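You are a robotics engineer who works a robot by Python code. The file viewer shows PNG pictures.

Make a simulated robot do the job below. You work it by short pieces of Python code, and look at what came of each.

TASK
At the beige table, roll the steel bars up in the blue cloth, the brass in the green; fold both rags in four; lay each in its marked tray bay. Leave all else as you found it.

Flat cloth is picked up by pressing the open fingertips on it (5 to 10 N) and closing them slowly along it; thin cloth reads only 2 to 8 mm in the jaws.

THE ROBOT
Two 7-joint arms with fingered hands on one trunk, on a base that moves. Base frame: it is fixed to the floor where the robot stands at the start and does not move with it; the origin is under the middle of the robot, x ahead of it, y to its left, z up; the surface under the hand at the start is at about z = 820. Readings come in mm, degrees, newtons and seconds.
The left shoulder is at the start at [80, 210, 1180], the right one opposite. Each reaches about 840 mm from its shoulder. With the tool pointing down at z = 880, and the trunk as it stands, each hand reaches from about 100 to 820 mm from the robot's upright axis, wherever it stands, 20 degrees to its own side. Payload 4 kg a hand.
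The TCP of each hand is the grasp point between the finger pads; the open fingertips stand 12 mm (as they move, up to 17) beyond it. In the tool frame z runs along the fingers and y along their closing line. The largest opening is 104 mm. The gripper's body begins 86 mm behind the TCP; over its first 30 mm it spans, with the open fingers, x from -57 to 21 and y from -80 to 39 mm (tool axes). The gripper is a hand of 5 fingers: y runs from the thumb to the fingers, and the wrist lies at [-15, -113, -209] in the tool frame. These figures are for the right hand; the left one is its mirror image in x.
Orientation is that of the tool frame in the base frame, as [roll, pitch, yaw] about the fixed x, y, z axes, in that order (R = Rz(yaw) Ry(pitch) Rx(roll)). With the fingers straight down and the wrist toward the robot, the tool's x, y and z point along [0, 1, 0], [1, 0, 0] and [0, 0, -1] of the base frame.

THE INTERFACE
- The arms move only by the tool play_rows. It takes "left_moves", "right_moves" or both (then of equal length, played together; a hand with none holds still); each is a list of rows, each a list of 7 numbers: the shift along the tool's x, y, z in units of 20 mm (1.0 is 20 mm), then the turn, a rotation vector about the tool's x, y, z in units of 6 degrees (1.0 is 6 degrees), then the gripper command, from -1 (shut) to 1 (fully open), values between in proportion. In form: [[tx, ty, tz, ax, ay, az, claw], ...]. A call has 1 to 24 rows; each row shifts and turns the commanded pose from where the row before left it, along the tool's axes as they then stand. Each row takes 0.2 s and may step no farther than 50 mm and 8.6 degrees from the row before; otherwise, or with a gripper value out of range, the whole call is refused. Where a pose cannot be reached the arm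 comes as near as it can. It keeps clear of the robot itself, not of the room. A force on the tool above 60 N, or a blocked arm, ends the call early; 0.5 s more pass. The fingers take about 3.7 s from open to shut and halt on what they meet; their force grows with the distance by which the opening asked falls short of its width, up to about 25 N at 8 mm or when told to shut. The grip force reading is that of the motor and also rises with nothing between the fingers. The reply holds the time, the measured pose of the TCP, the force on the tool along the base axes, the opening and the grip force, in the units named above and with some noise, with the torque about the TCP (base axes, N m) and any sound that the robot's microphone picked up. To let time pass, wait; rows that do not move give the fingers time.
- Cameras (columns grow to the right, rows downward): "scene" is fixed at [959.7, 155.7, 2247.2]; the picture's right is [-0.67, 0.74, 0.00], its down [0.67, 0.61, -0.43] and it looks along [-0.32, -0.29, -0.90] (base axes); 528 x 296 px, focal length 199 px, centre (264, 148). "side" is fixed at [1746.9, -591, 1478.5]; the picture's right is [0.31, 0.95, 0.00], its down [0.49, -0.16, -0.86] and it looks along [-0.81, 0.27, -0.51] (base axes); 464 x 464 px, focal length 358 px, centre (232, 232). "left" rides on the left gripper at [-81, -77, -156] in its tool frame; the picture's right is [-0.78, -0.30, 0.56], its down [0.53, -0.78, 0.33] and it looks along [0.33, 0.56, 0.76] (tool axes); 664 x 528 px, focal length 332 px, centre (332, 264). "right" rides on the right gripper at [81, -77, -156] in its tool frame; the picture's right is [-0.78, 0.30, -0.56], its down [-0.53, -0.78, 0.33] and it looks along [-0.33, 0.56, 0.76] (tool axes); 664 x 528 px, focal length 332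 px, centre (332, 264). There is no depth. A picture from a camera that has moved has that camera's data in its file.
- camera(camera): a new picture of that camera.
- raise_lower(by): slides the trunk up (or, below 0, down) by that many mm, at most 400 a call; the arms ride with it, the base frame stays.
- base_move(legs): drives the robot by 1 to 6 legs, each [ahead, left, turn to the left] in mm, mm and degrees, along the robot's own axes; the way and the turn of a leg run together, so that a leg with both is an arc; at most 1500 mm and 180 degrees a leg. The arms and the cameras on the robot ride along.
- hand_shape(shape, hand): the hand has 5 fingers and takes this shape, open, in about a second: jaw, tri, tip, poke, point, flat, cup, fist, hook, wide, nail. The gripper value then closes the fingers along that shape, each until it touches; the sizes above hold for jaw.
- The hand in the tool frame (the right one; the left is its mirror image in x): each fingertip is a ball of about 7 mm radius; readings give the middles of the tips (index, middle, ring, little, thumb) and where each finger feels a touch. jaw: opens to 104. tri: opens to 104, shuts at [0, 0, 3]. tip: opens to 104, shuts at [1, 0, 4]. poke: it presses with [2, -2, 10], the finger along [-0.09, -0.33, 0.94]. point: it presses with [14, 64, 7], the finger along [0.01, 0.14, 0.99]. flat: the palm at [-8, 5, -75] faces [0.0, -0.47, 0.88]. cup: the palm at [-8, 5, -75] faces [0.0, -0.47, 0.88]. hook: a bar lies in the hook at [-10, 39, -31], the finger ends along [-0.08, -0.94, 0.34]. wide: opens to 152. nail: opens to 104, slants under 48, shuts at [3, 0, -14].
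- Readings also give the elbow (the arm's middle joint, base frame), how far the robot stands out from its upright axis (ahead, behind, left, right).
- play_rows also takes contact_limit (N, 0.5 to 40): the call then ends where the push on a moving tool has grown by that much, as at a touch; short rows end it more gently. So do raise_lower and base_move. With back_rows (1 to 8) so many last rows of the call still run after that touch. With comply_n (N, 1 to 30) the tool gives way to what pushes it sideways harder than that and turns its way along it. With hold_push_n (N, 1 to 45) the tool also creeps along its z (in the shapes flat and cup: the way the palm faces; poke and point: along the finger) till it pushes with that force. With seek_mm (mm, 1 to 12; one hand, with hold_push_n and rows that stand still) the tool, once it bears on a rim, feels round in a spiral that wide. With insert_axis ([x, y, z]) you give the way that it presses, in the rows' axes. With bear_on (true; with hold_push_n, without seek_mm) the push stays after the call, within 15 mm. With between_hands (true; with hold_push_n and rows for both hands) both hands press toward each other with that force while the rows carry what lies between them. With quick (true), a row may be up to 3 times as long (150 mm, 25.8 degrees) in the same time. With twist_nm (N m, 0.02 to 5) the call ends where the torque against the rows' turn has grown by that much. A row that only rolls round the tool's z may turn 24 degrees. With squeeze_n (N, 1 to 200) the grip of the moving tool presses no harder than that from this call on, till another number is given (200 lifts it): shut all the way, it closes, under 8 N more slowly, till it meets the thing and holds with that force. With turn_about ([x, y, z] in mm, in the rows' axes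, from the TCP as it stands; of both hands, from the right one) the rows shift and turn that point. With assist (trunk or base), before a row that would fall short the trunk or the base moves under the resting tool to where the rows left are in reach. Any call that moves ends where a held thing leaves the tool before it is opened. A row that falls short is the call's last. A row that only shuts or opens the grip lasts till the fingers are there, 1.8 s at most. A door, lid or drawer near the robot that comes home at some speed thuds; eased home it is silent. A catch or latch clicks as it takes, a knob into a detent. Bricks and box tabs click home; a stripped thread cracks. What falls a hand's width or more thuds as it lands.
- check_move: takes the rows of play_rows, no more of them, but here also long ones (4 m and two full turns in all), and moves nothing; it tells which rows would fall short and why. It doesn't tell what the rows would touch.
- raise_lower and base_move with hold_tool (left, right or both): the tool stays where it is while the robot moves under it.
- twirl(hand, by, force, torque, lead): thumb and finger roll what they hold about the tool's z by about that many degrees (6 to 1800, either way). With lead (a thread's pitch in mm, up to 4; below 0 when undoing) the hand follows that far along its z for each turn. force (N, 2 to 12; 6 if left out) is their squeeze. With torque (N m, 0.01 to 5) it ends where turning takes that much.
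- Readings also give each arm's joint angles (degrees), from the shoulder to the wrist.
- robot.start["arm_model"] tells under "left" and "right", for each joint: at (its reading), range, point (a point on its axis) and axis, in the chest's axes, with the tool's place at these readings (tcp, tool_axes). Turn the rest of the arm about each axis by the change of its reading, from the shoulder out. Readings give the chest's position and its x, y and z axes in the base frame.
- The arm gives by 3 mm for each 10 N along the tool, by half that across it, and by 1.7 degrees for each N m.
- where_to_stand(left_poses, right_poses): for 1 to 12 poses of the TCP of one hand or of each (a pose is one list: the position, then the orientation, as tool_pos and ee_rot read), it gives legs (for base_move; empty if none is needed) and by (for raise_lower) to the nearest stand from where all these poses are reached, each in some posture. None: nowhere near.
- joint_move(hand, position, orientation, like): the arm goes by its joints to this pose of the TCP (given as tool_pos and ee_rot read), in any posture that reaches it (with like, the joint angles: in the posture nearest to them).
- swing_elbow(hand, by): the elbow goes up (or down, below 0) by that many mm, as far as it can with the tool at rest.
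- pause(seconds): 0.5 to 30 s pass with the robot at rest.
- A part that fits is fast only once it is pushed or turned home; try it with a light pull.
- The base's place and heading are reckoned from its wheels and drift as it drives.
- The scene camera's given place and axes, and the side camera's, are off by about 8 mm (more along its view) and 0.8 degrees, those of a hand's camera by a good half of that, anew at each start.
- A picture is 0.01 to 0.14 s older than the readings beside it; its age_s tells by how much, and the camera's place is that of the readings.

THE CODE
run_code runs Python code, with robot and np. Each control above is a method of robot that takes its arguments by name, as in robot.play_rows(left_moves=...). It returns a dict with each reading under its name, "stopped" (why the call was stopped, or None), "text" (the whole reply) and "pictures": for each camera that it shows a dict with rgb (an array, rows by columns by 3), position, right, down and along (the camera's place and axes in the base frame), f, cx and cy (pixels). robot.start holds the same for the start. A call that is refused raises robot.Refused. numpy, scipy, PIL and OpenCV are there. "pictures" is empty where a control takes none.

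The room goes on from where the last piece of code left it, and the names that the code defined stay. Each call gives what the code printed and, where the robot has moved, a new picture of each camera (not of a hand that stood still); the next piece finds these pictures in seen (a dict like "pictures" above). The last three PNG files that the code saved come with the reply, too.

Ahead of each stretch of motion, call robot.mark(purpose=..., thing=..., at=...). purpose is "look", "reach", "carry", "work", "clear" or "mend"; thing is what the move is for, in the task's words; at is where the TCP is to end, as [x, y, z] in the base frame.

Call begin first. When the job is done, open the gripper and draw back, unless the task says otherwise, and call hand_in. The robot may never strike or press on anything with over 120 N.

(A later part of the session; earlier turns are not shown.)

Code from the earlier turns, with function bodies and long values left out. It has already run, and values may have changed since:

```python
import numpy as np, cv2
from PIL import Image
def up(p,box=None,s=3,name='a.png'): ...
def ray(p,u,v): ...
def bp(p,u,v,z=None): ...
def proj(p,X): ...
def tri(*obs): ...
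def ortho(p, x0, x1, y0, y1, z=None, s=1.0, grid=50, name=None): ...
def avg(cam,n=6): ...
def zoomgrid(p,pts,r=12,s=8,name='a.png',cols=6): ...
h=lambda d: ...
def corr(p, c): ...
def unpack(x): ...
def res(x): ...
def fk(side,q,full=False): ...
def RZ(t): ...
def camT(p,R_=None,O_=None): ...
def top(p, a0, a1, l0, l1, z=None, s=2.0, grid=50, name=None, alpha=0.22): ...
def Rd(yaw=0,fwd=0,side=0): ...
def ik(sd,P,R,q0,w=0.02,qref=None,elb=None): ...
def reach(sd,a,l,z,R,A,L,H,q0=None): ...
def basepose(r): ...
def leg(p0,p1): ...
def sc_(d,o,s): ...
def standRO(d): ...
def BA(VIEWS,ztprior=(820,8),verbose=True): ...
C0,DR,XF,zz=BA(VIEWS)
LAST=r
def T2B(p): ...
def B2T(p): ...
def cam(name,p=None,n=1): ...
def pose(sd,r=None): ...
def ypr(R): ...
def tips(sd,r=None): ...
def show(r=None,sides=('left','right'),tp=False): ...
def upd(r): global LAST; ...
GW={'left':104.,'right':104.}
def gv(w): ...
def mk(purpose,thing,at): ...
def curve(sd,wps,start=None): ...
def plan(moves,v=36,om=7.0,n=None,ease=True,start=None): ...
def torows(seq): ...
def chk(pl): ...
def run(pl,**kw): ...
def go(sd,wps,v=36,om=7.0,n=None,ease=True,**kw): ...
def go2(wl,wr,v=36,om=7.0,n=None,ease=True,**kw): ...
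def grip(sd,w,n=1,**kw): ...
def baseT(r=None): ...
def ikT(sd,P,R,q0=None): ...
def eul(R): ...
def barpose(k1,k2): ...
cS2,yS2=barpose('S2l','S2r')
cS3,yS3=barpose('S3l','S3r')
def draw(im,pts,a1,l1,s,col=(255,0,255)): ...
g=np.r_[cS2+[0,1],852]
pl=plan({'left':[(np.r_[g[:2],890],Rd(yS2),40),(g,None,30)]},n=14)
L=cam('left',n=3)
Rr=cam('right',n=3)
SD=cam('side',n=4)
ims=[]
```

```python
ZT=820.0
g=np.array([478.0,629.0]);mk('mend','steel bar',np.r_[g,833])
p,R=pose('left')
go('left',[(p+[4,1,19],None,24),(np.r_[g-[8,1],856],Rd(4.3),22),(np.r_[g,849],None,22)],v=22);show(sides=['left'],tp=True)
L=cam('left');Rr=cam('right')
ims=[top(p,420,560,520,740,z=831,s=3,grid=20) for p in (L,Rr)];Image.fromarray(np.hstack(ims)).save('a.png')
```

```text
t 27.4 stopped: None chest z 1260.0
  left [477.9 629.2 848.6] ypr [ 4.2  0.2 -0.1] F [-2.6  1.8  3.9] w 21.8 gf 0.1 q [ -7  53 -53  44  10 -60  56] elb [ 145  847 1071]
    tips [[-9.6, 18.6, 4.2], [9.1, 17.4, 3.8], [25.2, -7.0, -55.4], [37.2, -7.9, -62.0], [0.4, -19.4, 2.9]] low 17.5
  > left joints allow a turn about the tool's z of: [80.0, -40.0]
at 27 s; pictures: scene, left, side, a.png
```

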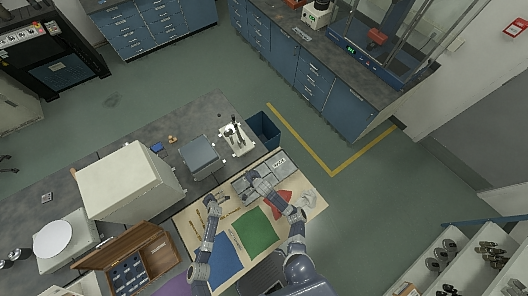

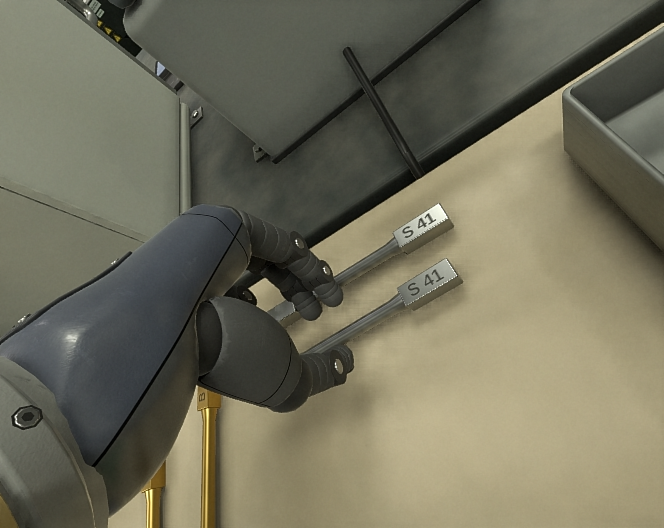

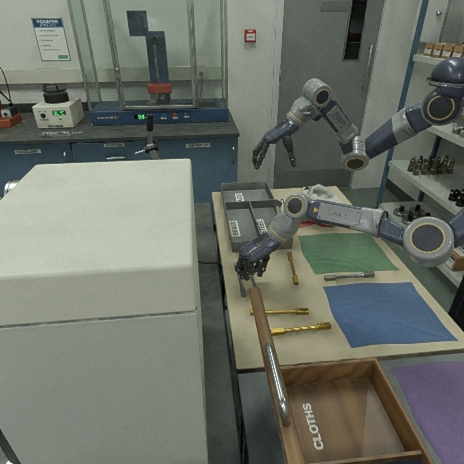

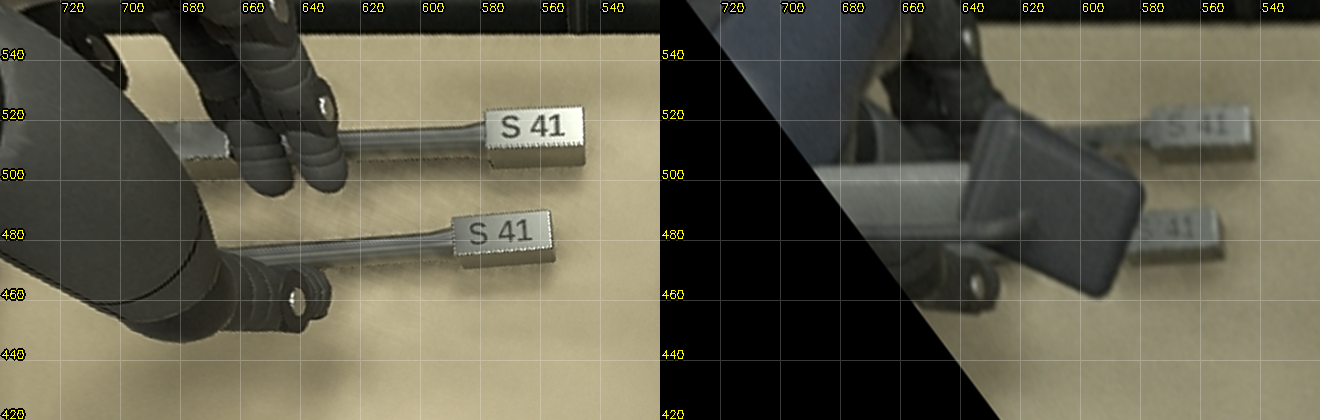

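```python
mk('reach','steel bar',np.r_[g,833])
go('left',[(np.r_[g,833.0],Rd(4.3),22)],n=4,contact_limit=8);show(sides=['left'])
grip('left',0,n=2,squeeze_n=18);show(sides=['left'],tp=True)
```

```text
t 28.6 stopped: None chest z 1260.0
  left [477.8 629.  833.3] ypr [ 4.2 -0.2  0.3] F [-0.1 -1.3  2.2] w 21.8 gf 0.1 q [ -8  53 -53  41  10 -58  56] elb [ 144  842 1071]
  > left joints allow a turn about the tool's z of: [70.0, -30.0]
t 30.3 stopped: None chest z 1260.1
  left [477.6 628.8 834.1] ypr [ 4.2 -0.1  0.3] F [-0.8 -1.   3.5] w 0.6 gf 17.6 q [ -8  53 -53  41  10 -58  56] elb [ 144  842 1071]
    tips [[-7.4, 7.0, 4.3], [9.8, 6.7, 4.1], [25.1, -7.2, -62.6], [35.5, -7.2, -67.4], [0.6, -9.7, 2.9]] low 2.7
  > left_mean force: [-0.96, 0.29, 2.39]
  > left_touch: [[-8.0, 3.2, 6.4], [10.2, 3.1, 6.1], -, -, [0.4, -5.5, 5.1]]
  > right_mean force: [-1.81, 0.37, 1.48]
  > left joints allow a turn about the tool's z of: [70.0, -30.0]
at 30 s; pictures: scene, left, side
```

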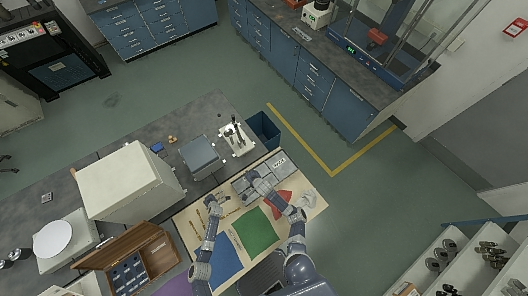

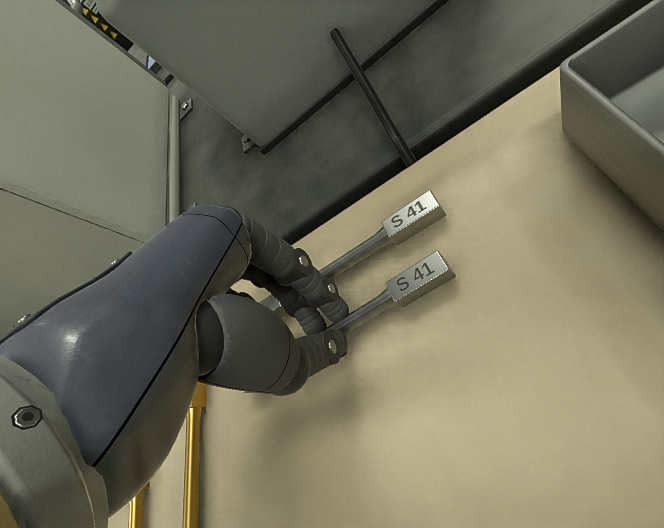

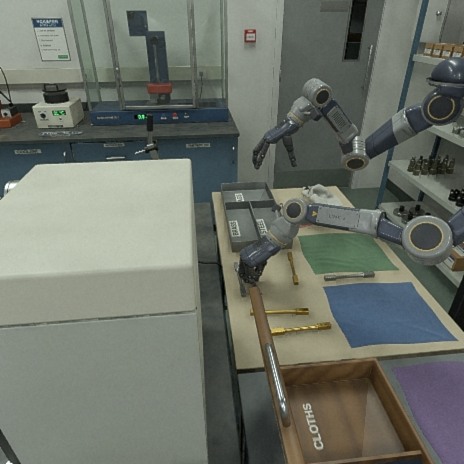

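```python
YB=-1.4;LB=785.5
def onblue(a): return np.array([a,LB])
t=onblue(239.0);mk('carry','steel bar',np.r_[t,835])
p,R=pose('left')
pl=plan({'left':[(p+[-1,0,22],None,0),(p+[-45,25,62],None),(np.r_[t+[35,-20],885],Rd(YB)),(np.r_[t,848],Rd(YB))]},v=28)
run(pl);show(sides=['left'],tp=True)
L=cam('left');top(L,120,330,640,930,z=846,s=3,grid=20,name='a.png');
```

```text
t 31.3 stopped: stopped in row 3 (left hand): the held thing left the tool; the commanded pose is now the measured one chest z 1259.9
  left [458.1 639.1 880.3] ypr [ 4.3 -0.1  0.3] F [1.3 1.3 1.5] w 0.0 gf 12.2 q [ -2  52 -55  56  10 -69  55] elb [ 141  868 1066]
    tips [[-8.2, 4.2, 3.8], [7.8, 4.3, 2.7], [24.5, -3.9, -64.9], [36.7, -6.4, -69.8], [0.3, -1.9, 1.0]] low 49.4
  > left joints allow a turn about the tool's z of: [90.0, -50.0]
  > stopped in row 3 (left hand): the held thing left the tool; the commanded pose is now the measured one
at 31 s; pictures: scene, left, side, a.png
```

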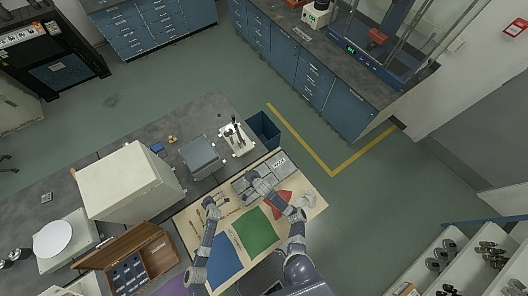

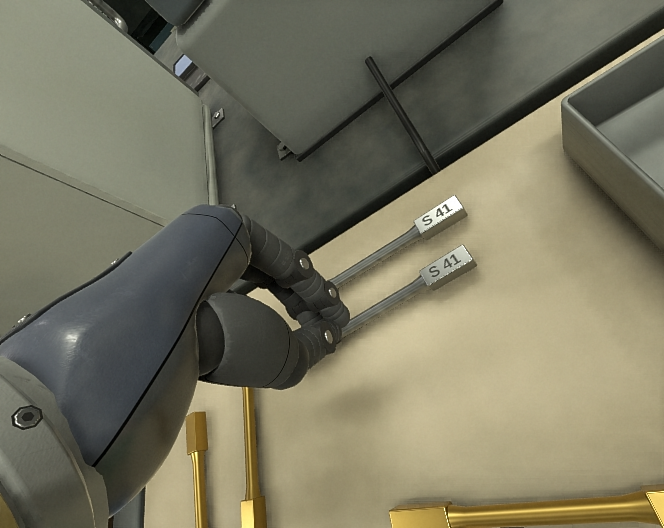

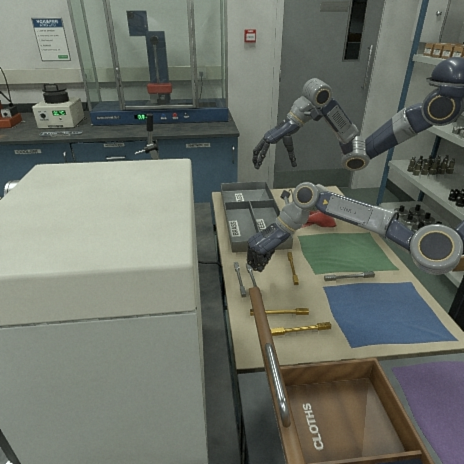

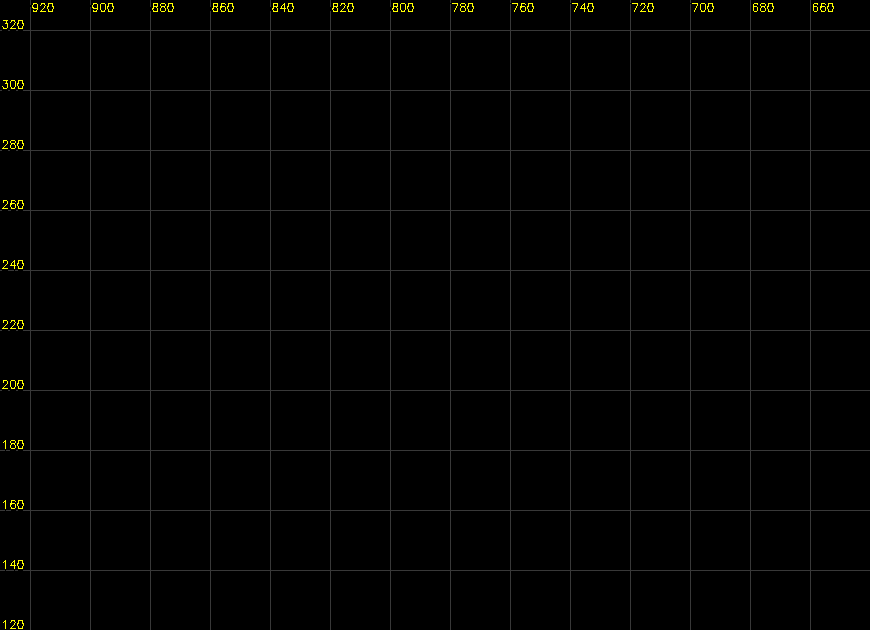

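```python
L=cam('left',n=2)
im=top(L,420,560,520,740,z=831,s=3,grid=20)
mk('mend','steel bar',np.r_[g,825])
upd(robot.hand_shape(shape='nail',hand='left'));GW['left']=104
show(sides=['left'],tp=True)
pl=plan({'left':[(np.r_[g-[3,0],860],Rd(4.3),19)]},n=16)
pl['left']=[pl['left'][0]]+[(p,R,19) for p,R,w in pl['left'][1:]]
run(pl);show(sides=['left'],tp=True)
L=cam('left',n=2)
Image.fromarray(np.hstack([im,top(L,420,560,520,740,z=831,s=3,grid=20)])).save('a.png')
```

```text
t 32.2 stopped: None chest z 1259.9
  left [458.4 638.5 880.5] ypr [ 4.2 -0.2  0.3] F [ 1.1 -0.4  0.9] w 96.6 gf 0.0 q [ -2  52 -54  56  10 -69  55] elb [ 141  868 1066]
    tips [[-2.8, 56.1, 2.9], [9.0, -3.1, -45.0], [25.2, -7.0, -57.0], [36.7, -7.7, -65.4], [-0.2, -58.4, 1.7]] low 50.4
t 35.6 stopped: None chest z 1259.9
  left [474.8 629.9 859.6] ypr [4.2 0.1 0.1] F [-1.3 -0.8  3. ] w 18.6 gf 0.1 q [ -6  54 -54  47  10 -63  55] elb [ 146  852 1072]
    tips [[-3.2, 16.7, -14.7], [9.7, -3.7, -46.8], [25.4, -7.0, -56.2], [37.2, -8.0, -62.3], [-2.9, -18.0, -15.0]] low 47.3
  > left joints allow a turn about the tool's z of: [80.0, -40.0]
at 36 s; pictures: scene, left, side, a.png
```

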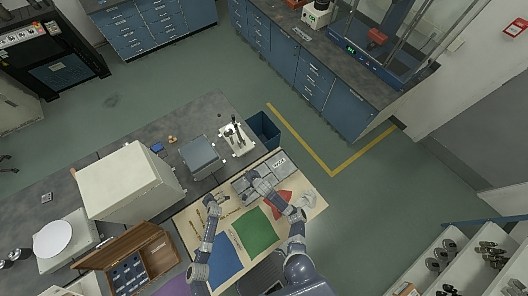

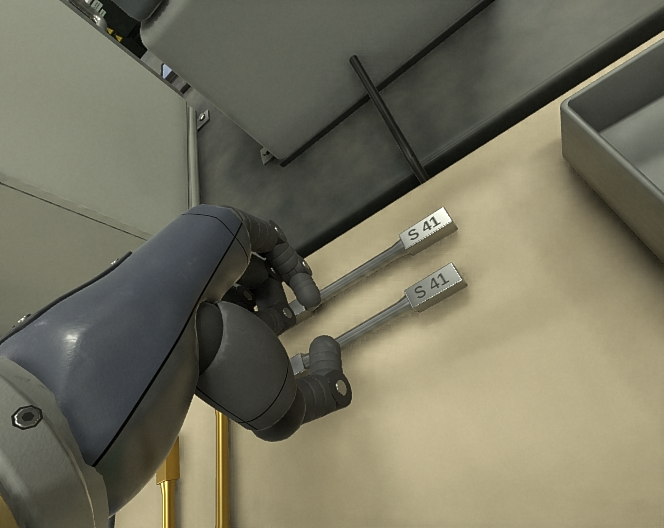

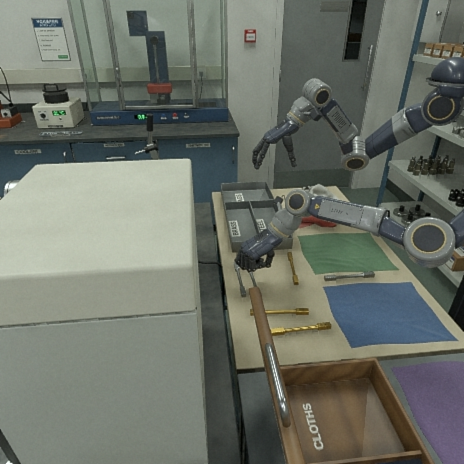

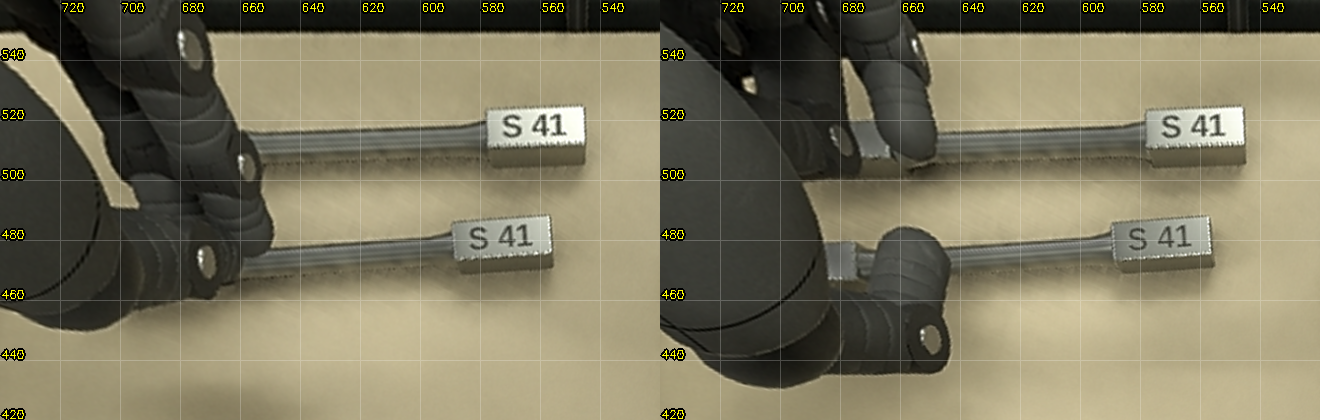

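```python
print(proj(L,tips('left')[[0,4]]))
def tcp_for(mid,R,off): return np.array(mid,float)-R@np.array(off,float)
NAIL={'left':[-3,-0.5,-14.8],'right':[3,-0.5,-14.8]}
R=Rd(4.3);g=np.array([477.3,631.2]);P=tcp_for(np.r_[g,ZT+7+3],R,NAIL['left']);print(P)
mk('mend','steel bar',P-[0,0,3])
go('left',[(P+[0,0,18],R,19),(P,R,19)],v=14);show(sides=['left'],tp=True)
grip('left',19,n=3,hold_push_n=3);show(sides=['left'],tp=True)
```

```text
[[311.49831297 291.54916952]
 [328.73868622 347.55721238]]
[477.57365639 634.22904476 815.2       ]
t 37.2 stopped: None chest z 1260.0
  left [479.1 633.4 819.7] ypr [ 4.7  0.7 -0.3] F [-3.4  0.8 10.8] w 18.9 gf 0.1 q [ -8  52 -53  39   9 -55  58] elb [ 141  843 1067]
    tips [[-3.1, 16.8, -13.6], [9.7, -3.7, -46.8], [25.4, -7.0, -56.2], [37.2, -8.0, -62.3], [-2.9, -18.0, -15.0]] low 6.5
  > left_touch: [[-0.9, 33.8, -13.3], -, -, -, -]
  > left joints allow a turn about the tool's z of: [70.0, -30.0]
t 38.0 stopped: None chest z 1259.8
  left [478.  633.2 820.7] ypr [ 4.6  0.3 -0.1] F [-0.9 -2.2  3.7] w 18.2 gf 0.0 q [ -8  52 -53  40   9 -56  57] elb [ 141  844 1066]
    tips [[-2.0, 17.2, -13.7], [9.7, -3.7, -46.8], [25.4, -7.0, -56.2], [37.2, -8.0, -62.3], [-2.9, -18.0, -15.0]] low 7.5
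  > left_mean force: [-0.67, 2.38, 6.1]
  > left_touch: [[-0.3, 35.6, -15.3], -, -, -, -]
  > right_mean force: [-0.81, 1.36, 1.52]
  > left joints allow a turn about the tool's z of: [70.0, -30.0]
at 38 s; pictures: scene, left, side
```

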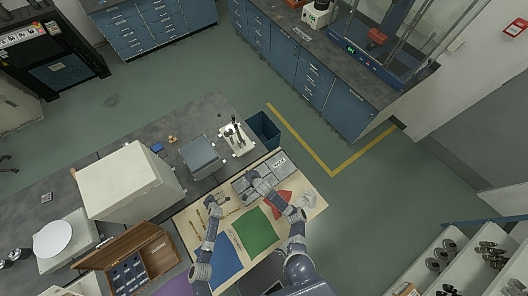

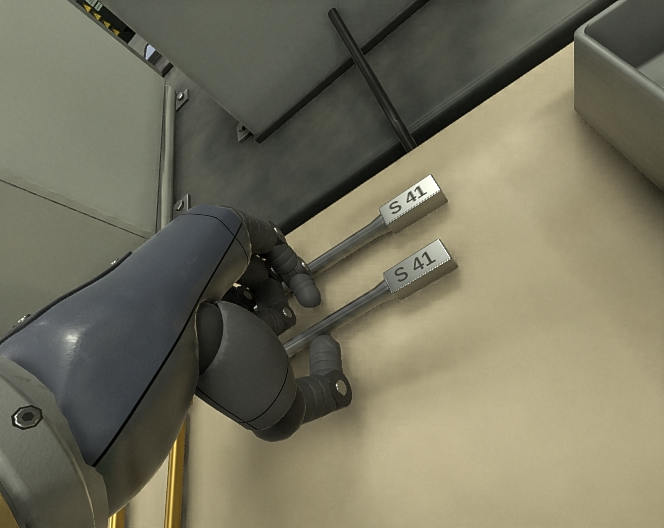

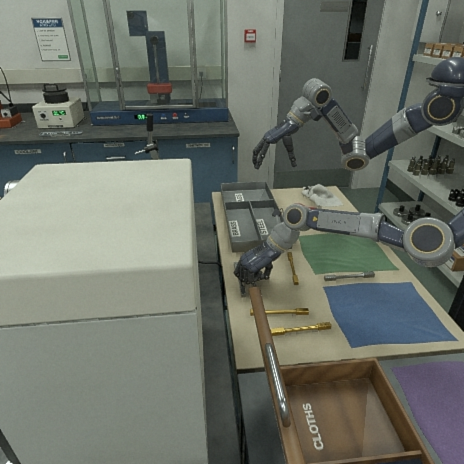

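```python
p,R=pose('left');R=Rd(4.3,fwd=5)
P=tcp_for([g[0]-4.5,g[1]-0.3,ZT+7+2.5],R,NAIL['left'])
mk('mend','steel bar',P)
go('left',[(P,R,17)],n=3,contact_limit=8);show(sides=['left'],tp=True)
grip('left',17,n=3,hold_push_n=3);show(sides=['left'],tp=True);print(tips('left')[[0,4]].round(1))
```

```text
t 38.9 stopped: None chest z 1259.9
  left [474.4 634.6 814.5] ypr [ 4.3  4.5 -0. ] F [ 1.2 -1.2  2.1] w 18.2 gf 0.0 q [ -7  49 -55  44   3 -54  62] elb [ 131  852 1054]
    tips [[-3.1, 16.6, -13.4], [9.7, -3.7, -46.8], [25.4, -7.0, -56.2], [37.2, -8.0, -62.3], [-3.0, -16.0, -15.5]] low 1.7
  > left_touch: [-, -, -, -, [-1.9, -17.2, -6.9]]
  > left joints allow a turn about the tool's z of: [80.0, -40.0]
t 39.8 stopped: None chest z 1259.9
  left [474.1 634.6 813.9] ypr [4.3 4.4 0.1] F [0.5 1.4 2.7] w 18.2 gf 0.1 q [ -7  49 -55  44   3 -55  62] elb [ 131  852 1055]
    tips [[-3.1, 16.6, -13.4], [9.7, -3.7, -46.8], [25.4, -7.0, -56.2], [37.2, -8.0, -62.3], [-2.9, -16.7, -15.1]] low 0.7
  > left_mean force: [-0.9, -0.94, 2.48]
  > left_touch: [-, -, -, -, [-1.4, -18.1, -8.3]]
  > right_mean force: [-0.87, 1.3, 1.56]
  > left joints allow a turn about the tool's z of: [80.0, -40.0]
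[[489.8 632.7 828.5]
 [456.5 630.4 827.7]]
at 40 s; pictures: scene, left, side
```

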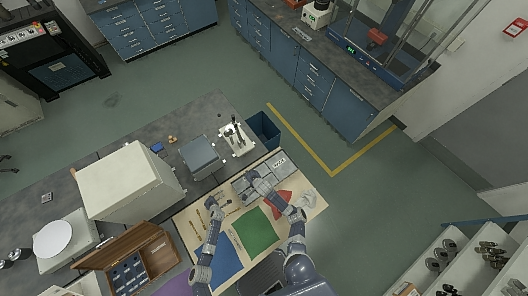

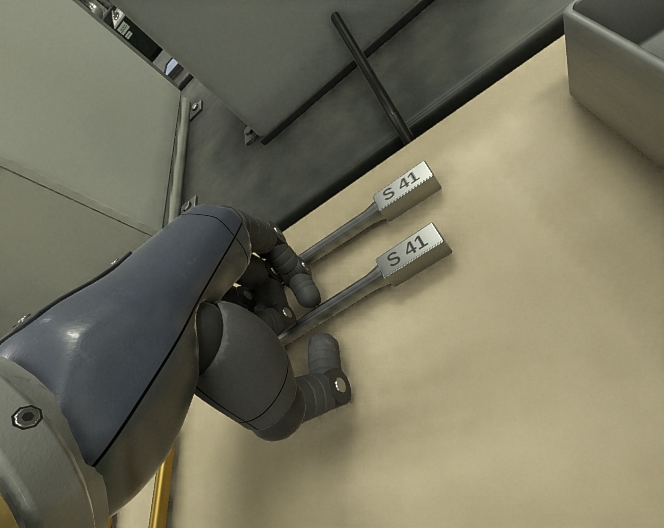

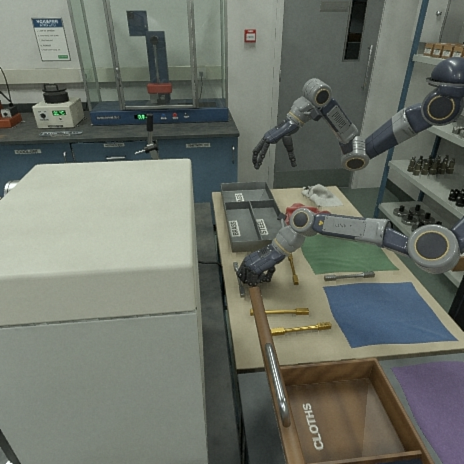

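```python
mk('mend','steel bar',pose('left')[0])
grip('left',17,n=3,hold_push_n=5)
grip('left',0,n=3,hold_push_n=4,squeeze_n=7);show(sides=['left'],tp=True);print(tips('left')[[0,4]].round(1))
```

```text
t 43.0 stopped: None chest z 1259.9
  left [474.8 634.  812.5] ypr [ 4.3  4.5 -0. ] F [ 0.2 -0.4  4.7] w 7.0 gf 7.1 q [ -7  49 -55  43   2 -54  62] elb [ 131  851 1055]
    tips [[-4.4, 9.7, -13.9], [8.6, -3.1, -58.4], [25.1, -5.9, -63.8], [36.9, -5.8, -70.3], [-2.1, -9.1, -16.8]] low 0.1
  > left_mean force: [-0.25, -0.11, 4.55]
  > left_touch: [[-3.4, 4.6, -13.8], -, -, -, [-3.0, -5.1, -12.8]]
  > right_mean force: [0.27, 0.61, 1.59]
  > left joints allow a turn about the tool's z of: [80.0, -40.0]
[[483.7 630.2 827.1]
 [464.6 631.1 828.5]]
at 43 s; pictures: scene, left, side
```

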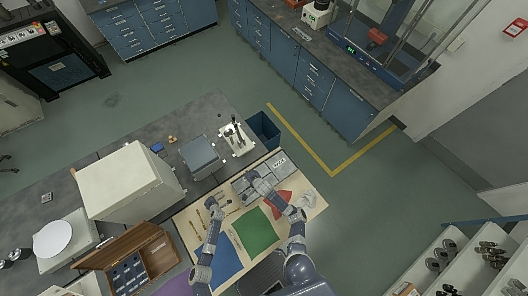

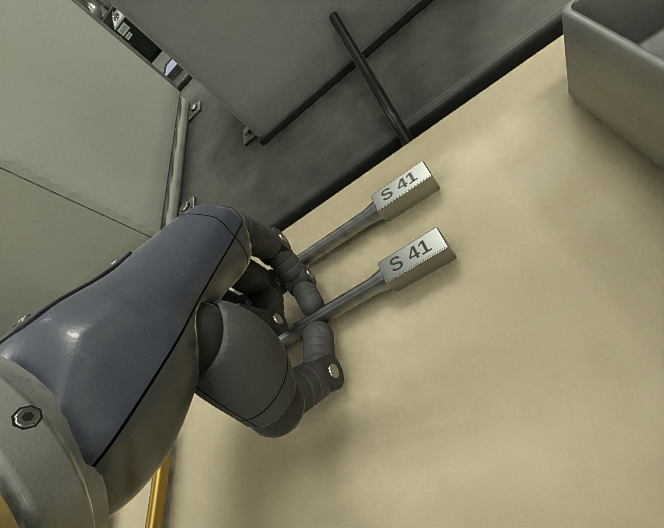

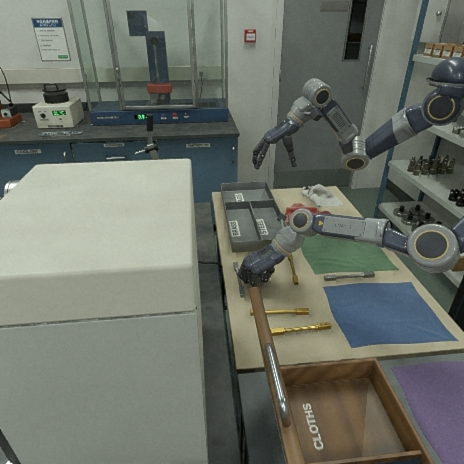

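```python
mk('carry','steel bar',np.r_[t,815])
p,R=pose('left')
go('left',[(p+[0,0,28],R,0)],n=4,ease=False);show(sides=['left'],tp=True)
L=cam('left');
```

```text
t 44.2 stopped: None chest z 1259.9
  left [474.1 634.7 838.9] ypr [ 4.3  4.6 -0.1] F [ 0.  -1.  -0.3] w 5.8 gf 6.9 q [ -5  49 -55  49   3 -59  60] elb [ 131  858 1055]
    tips [[-4.4, 9.7, -13.9], [9.3, -2.1, -58.0], [24.8, -3.6, -66.2], [37.1, -5.9, -71.2], [-3.4, -8.6, -16.3]] low 26.5
  > left_touch: [[-2.9, 4.7, -14.1], -, -, -, [-2.9, -4.9, -13.7]]
  > left joints allow a turn about the tool's z of: [90.0, -40.0]
at 44 s; pictures: scene, left, side
```

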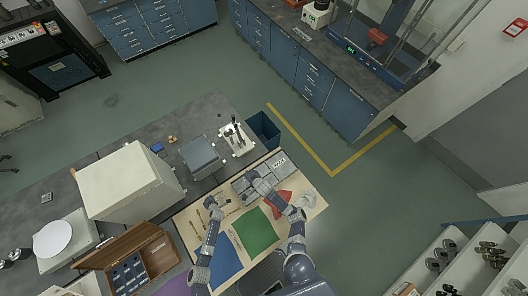

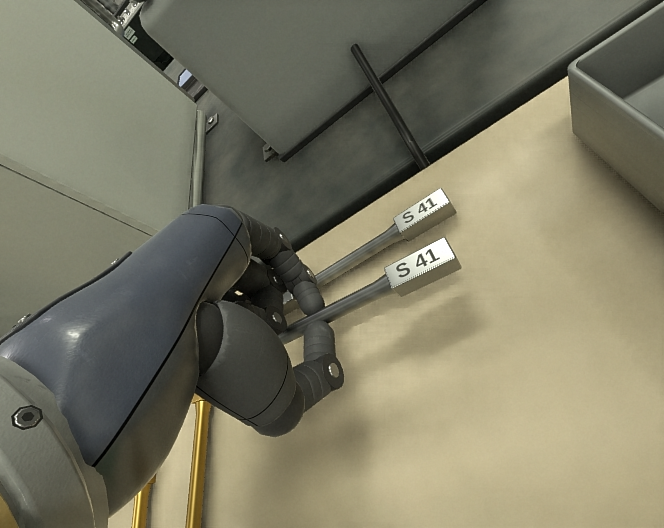

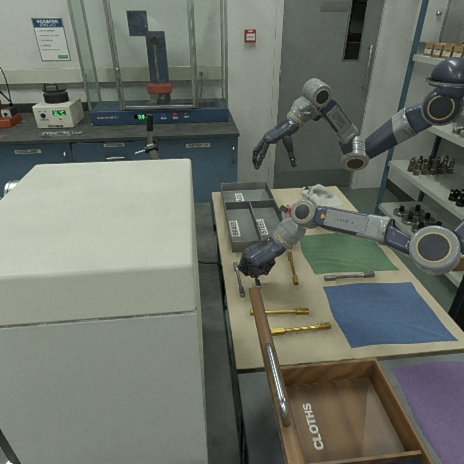

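```python
HB=np.array([-3.5,0.2,-14.5])   # shank axis in the tool frame
t=onblue(216.0);R=Rd(YB+1.5,fwd=4.5)
Pp=tcp_for(np.r_[t,ZT+6+1.5],R,HB);mk('carry','steel bar',Pp)
p,_=pose('left')
go('left',[(p+[-45,25,20],None,0),(Pp+[40,-25,44],R),(Pp+[0,0,20],R)],v=26);show(sides=['left'],tp=True)
L=cam('left');zb=(pose('left')[0]+pose('left')[1]@HB)[2]
SD=cam('side',n=3)
Image.fromarray(np.hstack([top(L,120,330,660,920,z=zb+6,s=2.5,grid=20),top(SD,120,330,660,920,z=zb,s=2.5,grid=20)])).save('a.png')
```

```text
t 48.4 stopped: None chest z 1260.1
  left [217.5 788.9 832.1] ypr [-0.   4.6  0. ] F [ 1.  -1.7 -0.9] w 6.1 gf 7.4 q [ 29 -24 -33 114 -14 -52   2] elb [-212  809  992]
    tips [[-4.4, 9.7, -13.9], [9.3, -2.1, -58.0], [24.8, -3.6, -66.2], [37.1, -5.9, -71.2], [-3.8, -9.0, -15.4]] low 19.7
  > left_touch: [[-3.5, 5.3, -13.5], -, -, -, [-3.4, -3.9, -14.1]]
  > left joints allow a turn about the tool's z of: [260.0, -10.0]
at 48 s; pictures: scene, left, side, a.png
```

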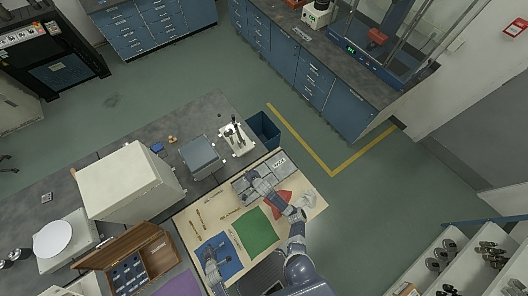

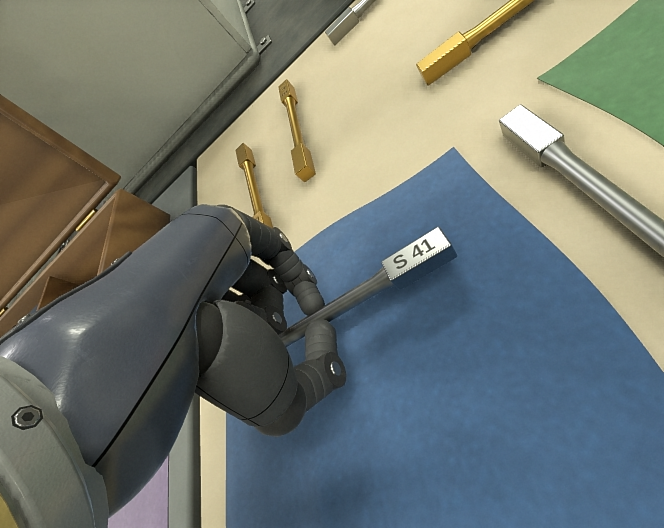

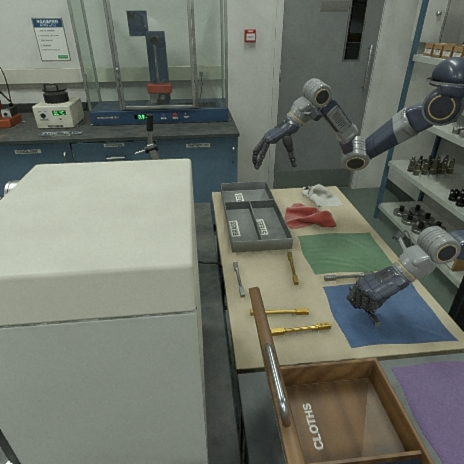

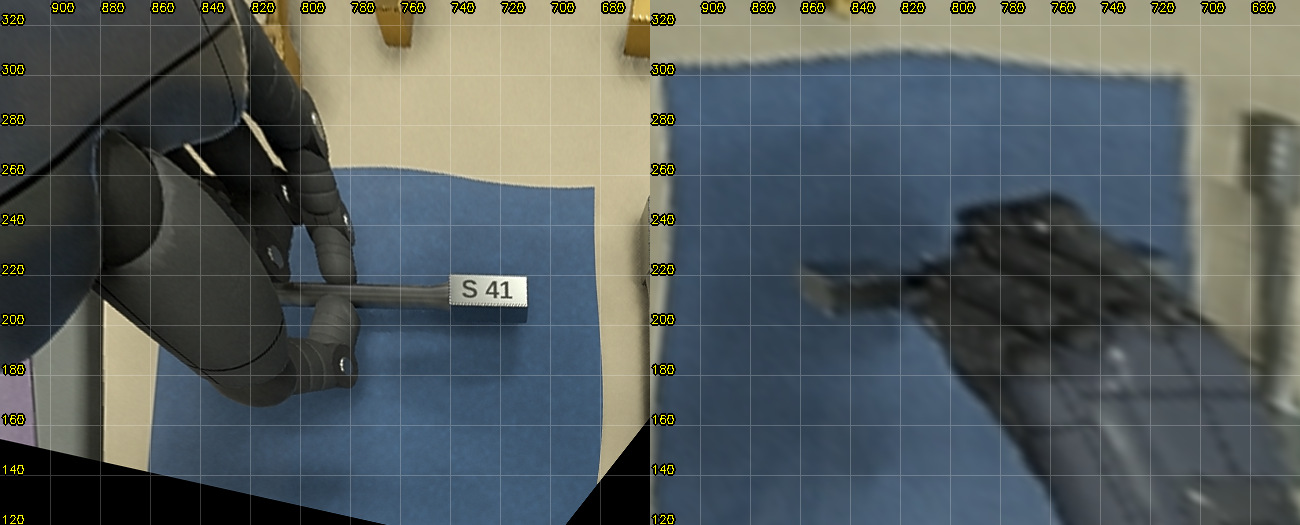

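```python
R=Rd(YB+0.3,fwd=3);Pp=tcp_for(np.r_[t,ZT+6+0.5],R,HB)
go('left',[(Pp,R,0)],n=5,contact_limit=6);show(sides=['left'],tp=True)
L=cam('left');top(L,150,310,660,860,z=833,s=4,grid=20,name='a.png');
```

```text
t 49.7 stopped: None chest z 1260.1
  left [217.  788.8 813.2] ypr [-1.1  3.1 -0.2] F [-1.8  0.5  3.3] w 6.7 gf 7.2 q [ 29 -23 -32 111 -12 -51   1] elb [-208  812  990]
    tips [[-4.4, 9.7, -13.9], [9.3, -2.1, -58.0], [24.8, -3.6, -66.2], [37.1, -5.9, -71.2], [-3.8, -9.0, -15.4]] low 0.6
  > left_touch: [[-3.9, 4.7, -13.6], -, -, -, [-3.8, -4.3, -15.4]]
  > left joints allow a turn about the tool's z of: [250.0, -10.0]
at 50 s; pictures: scene, left, side, a.png
```

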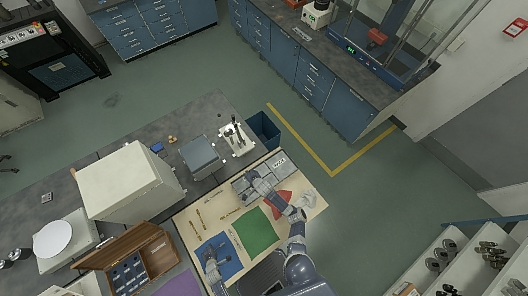

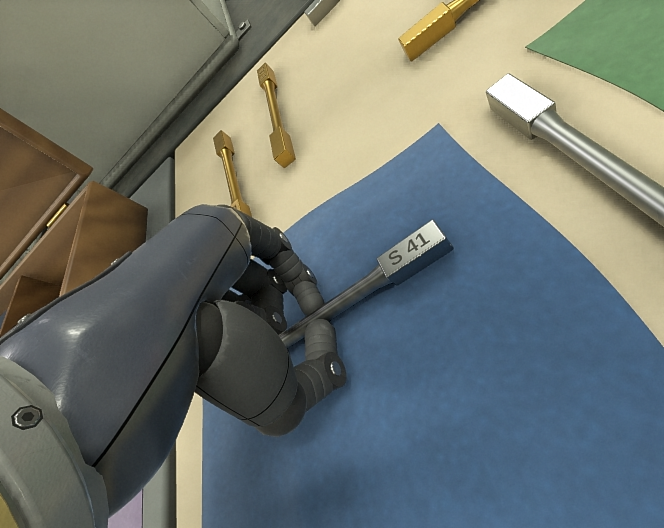

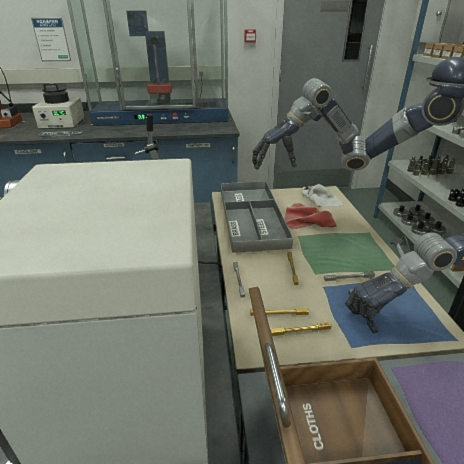

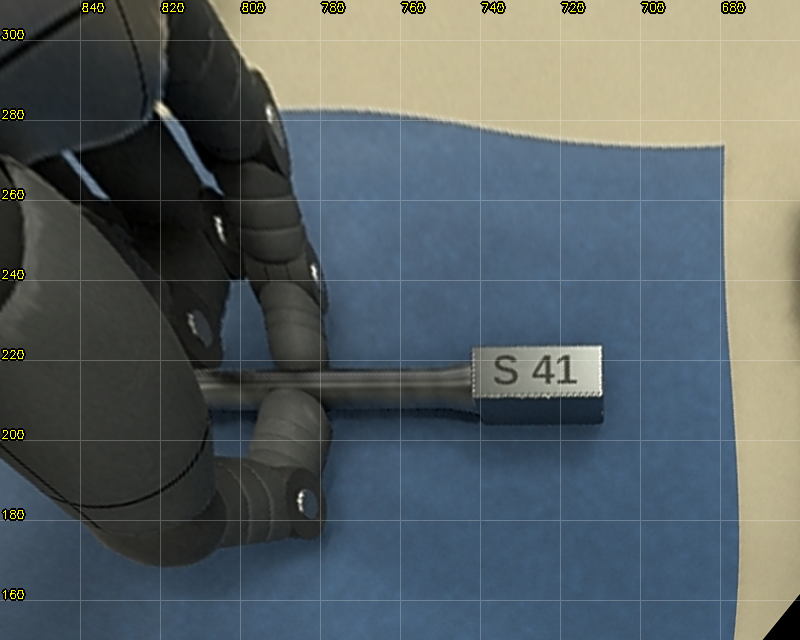

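```python
mk('clear','steel bar',Pp+[0,0,30])
R=Rd(YB-1.5,fwd=3);P=tcp_for(np.r_[t,ZT+7.3],R,HB)
go('left',[(P,R,0)],n=1)
grip('left',18,n=1)
g=cS3+[0.5,1.8];R=Rd(yS3,fwd=5);Pg=tcp_for(np.r_[g,ZT+7],R,NAIL['left'])
print(ikT('left',Pg,R,LAST['left_joint angles']))
mk('reach','steel bar',Pg)
p,_=pose('left')
go('left',[(p+[2,0,26],None,18),(p+[60,-35,60],None),(Pg+[-35,20,58],R),(Pg+[0,0,24],R)],v=40);show(sides=['left'],tp=True)
L=cam('left');SD=cam('side',n=3)
Image.fromarray(np.hstack([top(L,440,570,520,740,z=831.5,s=3,grid=20),top(SD,140,305,690,900,z=827,s=390/165,grid=20)[:390]])).save('a.png')
```

```text
(array([-20.59917889,  55.5111542 , -23.90963985,  19.82945258,
       -11.6621196 , -41.02476561,  49.65189926]), np.float64(0.06391200949054629), array([ 134.32668466,  785.11201204, 1075.62725746]))
t 52.3 stopped: stopped in row 2 (left hand): the held thing left the tool; the commanded pose is now the measured one chest z 1260.0
  left [223.6 786.2 839.9] ypr [-2.8  2.8  0.1] F [ 0.4  1.5 -1.2] w 17.9 gf 0.1 q [ 28 -19 -34 114 -11 -58   1] elb [-195  821  982]
    tips [[-3.1, 16.6, -14.1], [9.3, -4.1, -47.1], [25.0, -7.0, -55.8], [35.8, -8.3, -61.4], [-3.2, -17.0, -14.7]] low 26.7
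  > left joints allow a turn about the tool's z of: [240.0, -120.0]
  > stopped in row 2 (left hand): the held thing left the tool; the commanded pose is now the measured one
at 52 s; pictures: scene, left, side, a.png
```

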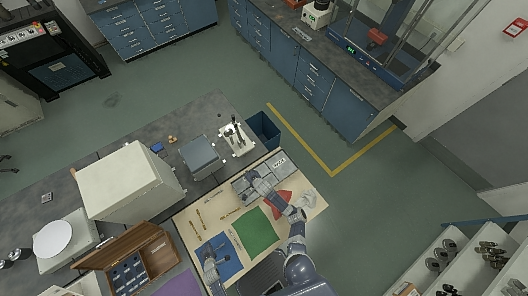

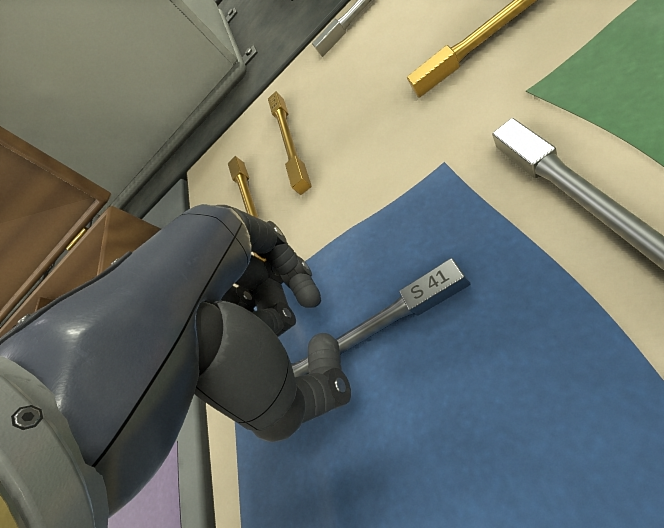

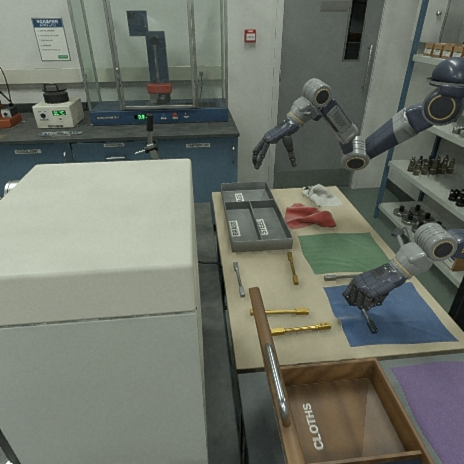

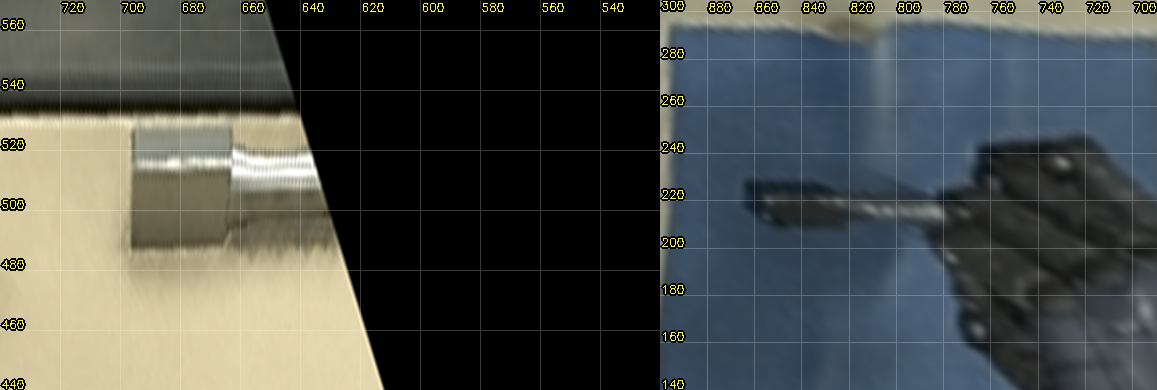

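```python
L=cam('left');im1=top(L,170,310,660,860,z=833,s=3,grid=20)
p,_=pose('left')
go('left',[(p+[55,-35,34],None,19),(Pg+[-35,20,58],R),(Pg+[0,0,24],R)],v=40);show(sides=['left'],tp=True)
L=cam('left');SD=cam('side',n=3)
Image.fromarray(np.hstack([im1,top(L,430,570,520,740,z=831.5,s=3,grid=20)])).save('a.png')
up(SD,(300,260,464,360),6,'b.png')
```

```text
t 55.4 stopped: None chest z 1259.9
  left [518.6 624.  836.4] ypr [1.9 4.9 0.1] F [-0.4  0.2  0.3] w 18.9 gf 0.1 q [-14  55 -42  30   1 -48  52] elb [ 146  814 1077]
    tips [[-3.1, 16.6, -14.1], [9.3, -4.1, -47.1], [25.0, -7.0, -55.8], [35.8, -8.3, -61.4], [-3.2, -17.0, -14.7]] low 22.6
  > left joints allow a turn about the tool's z of: [50.0, -20.0]
at 55 s; pictures: scene, left, side, a.png, b.png
```

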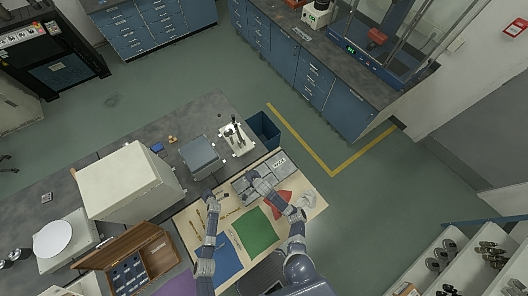

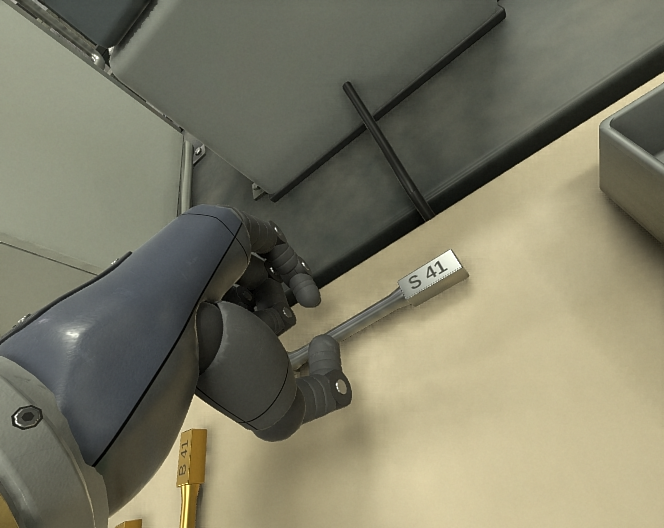

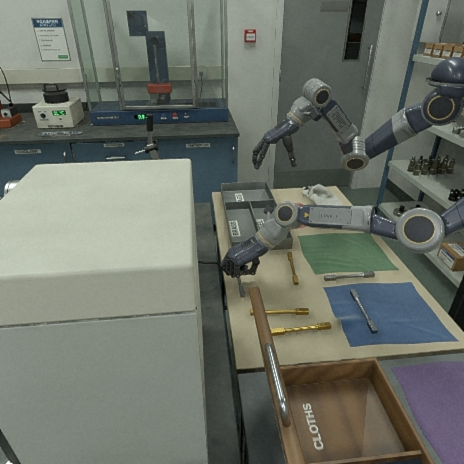

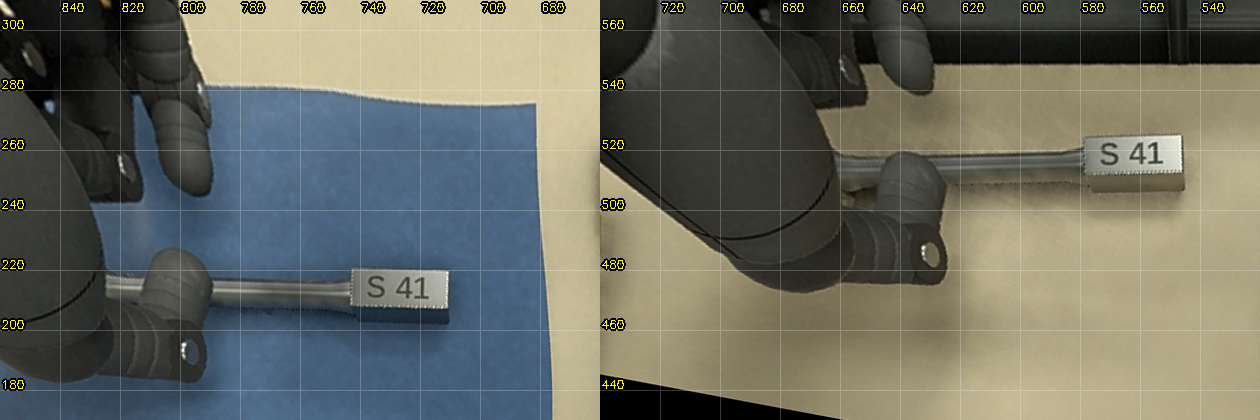

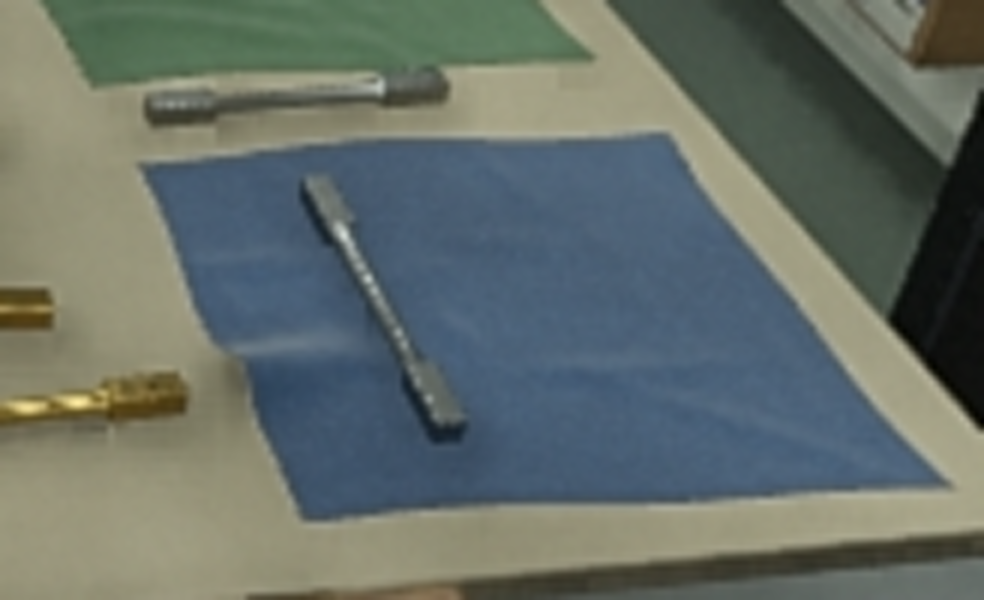

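```python
def nailpick(sd,g,yaw,fwd=5,thing='steel bar',lift=26):
    R=Rd(yaw,fwd=fwd);P=tcp_for(np.r_[g,ZT+7+1.5],R,NAIL[sd]);mk('reach',thing,P)
    go(sd,[(P,R,18)],v=10)
    grip(sd,18,n=3,hold_push_n=4)
    grip(sd,0,n=2,hold_push_n=4,squeeze_n=7);show(sides=[sd],tp=True);print(tips(sd)[[0,4]].round(1))
    return LAST[sd+'_width']>4
ok=nailpick('left',np.array([517.,620.5]),yS3);print(ok)
if ok:
    t=onblue(201.5);R=Rd(YB-1.5,fwd=5);Pp=tcp_for(np.r_[t,ZT+7.5+10.5],R,HB);mk('carry','steel bar',Pp)
    p,_=pose('left')
    pl=plan({'left':[(p+[0,0,20],None,0),(p+[-55,30,44],None),(Pp+[40,-25,36],R),(Pp+[-1,0,16],R)]},v=27)
    run(pl);show(sides=['left'],tp=True)
    L=cam('left');zb=(pose('left')[0]+pose('left')[1]@HB)[2]
    SD=cam('side',n=3)
    Image.fromarray(np.hstack([top(L,150,270,690,830,z=zb+6,s=4,grid=20),top(L,150,270,690,830,z=833,s=4,grid=20)])).save('a.png')
```

```text
t 59.4 stopped: None chest z 1259.9
  left [518.9 623.  812.7] ypr [ 1.8  5.3 -0.2] F [-0.6 -1.1  6.1] w 4.8 gf 6.8 q [-17  56 -42  23   0 -42  54] elb [ 144  804 1079]
    tips [[-4.1, 7.2, -14.4], [7.6, -4.2, -58.2], [25.0, -5.8, -63.7], [37.5, -6.0, -69.5], [-2.7, -11.6, -16.2]] low 0.7
  > left_mean force: [-1.23, 0.14, 5.07]
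  > left_touch: [[-4.0, 3.1, -13.8], -, -, -, [-2.7, -6.9, -14.4]]
  > right_mean force: [-1.35, -0.41, 1.4]
  > left joints allow a turn about the tool's z of: [30.0, -20.0]
[[524.9 619.1 827.7]
 [506.  619.9 827.8]]
True
t 63.1 stopped: None chest z 1260.4
  left [201.2 790.4 839.6] ypr [-3.   5.   0.4] F [ 0.3 -1.4 -0.6] w 3.5 gf 7.0 q [ 24 -26 -28 118 -11 -52  -2] elb [-229  812 1000]
    tips [[-4.7, 6.4, -13.1], [7.7, -1.4, -59.0], [25.3, -4.0, -65.2], [36.7, -5.5, -71.9], [-2.5, -12.4, -15.7]] low 26.2
  > left_touch: [[-2.9, 2.6, -13.5], -, -, -, [-2.5, -6.2, -14.0]]
  > left joints allow a turn about the tool's z of: [270.0, -10.0]
at 63 s; pictures: scene, left, side, a.png
```

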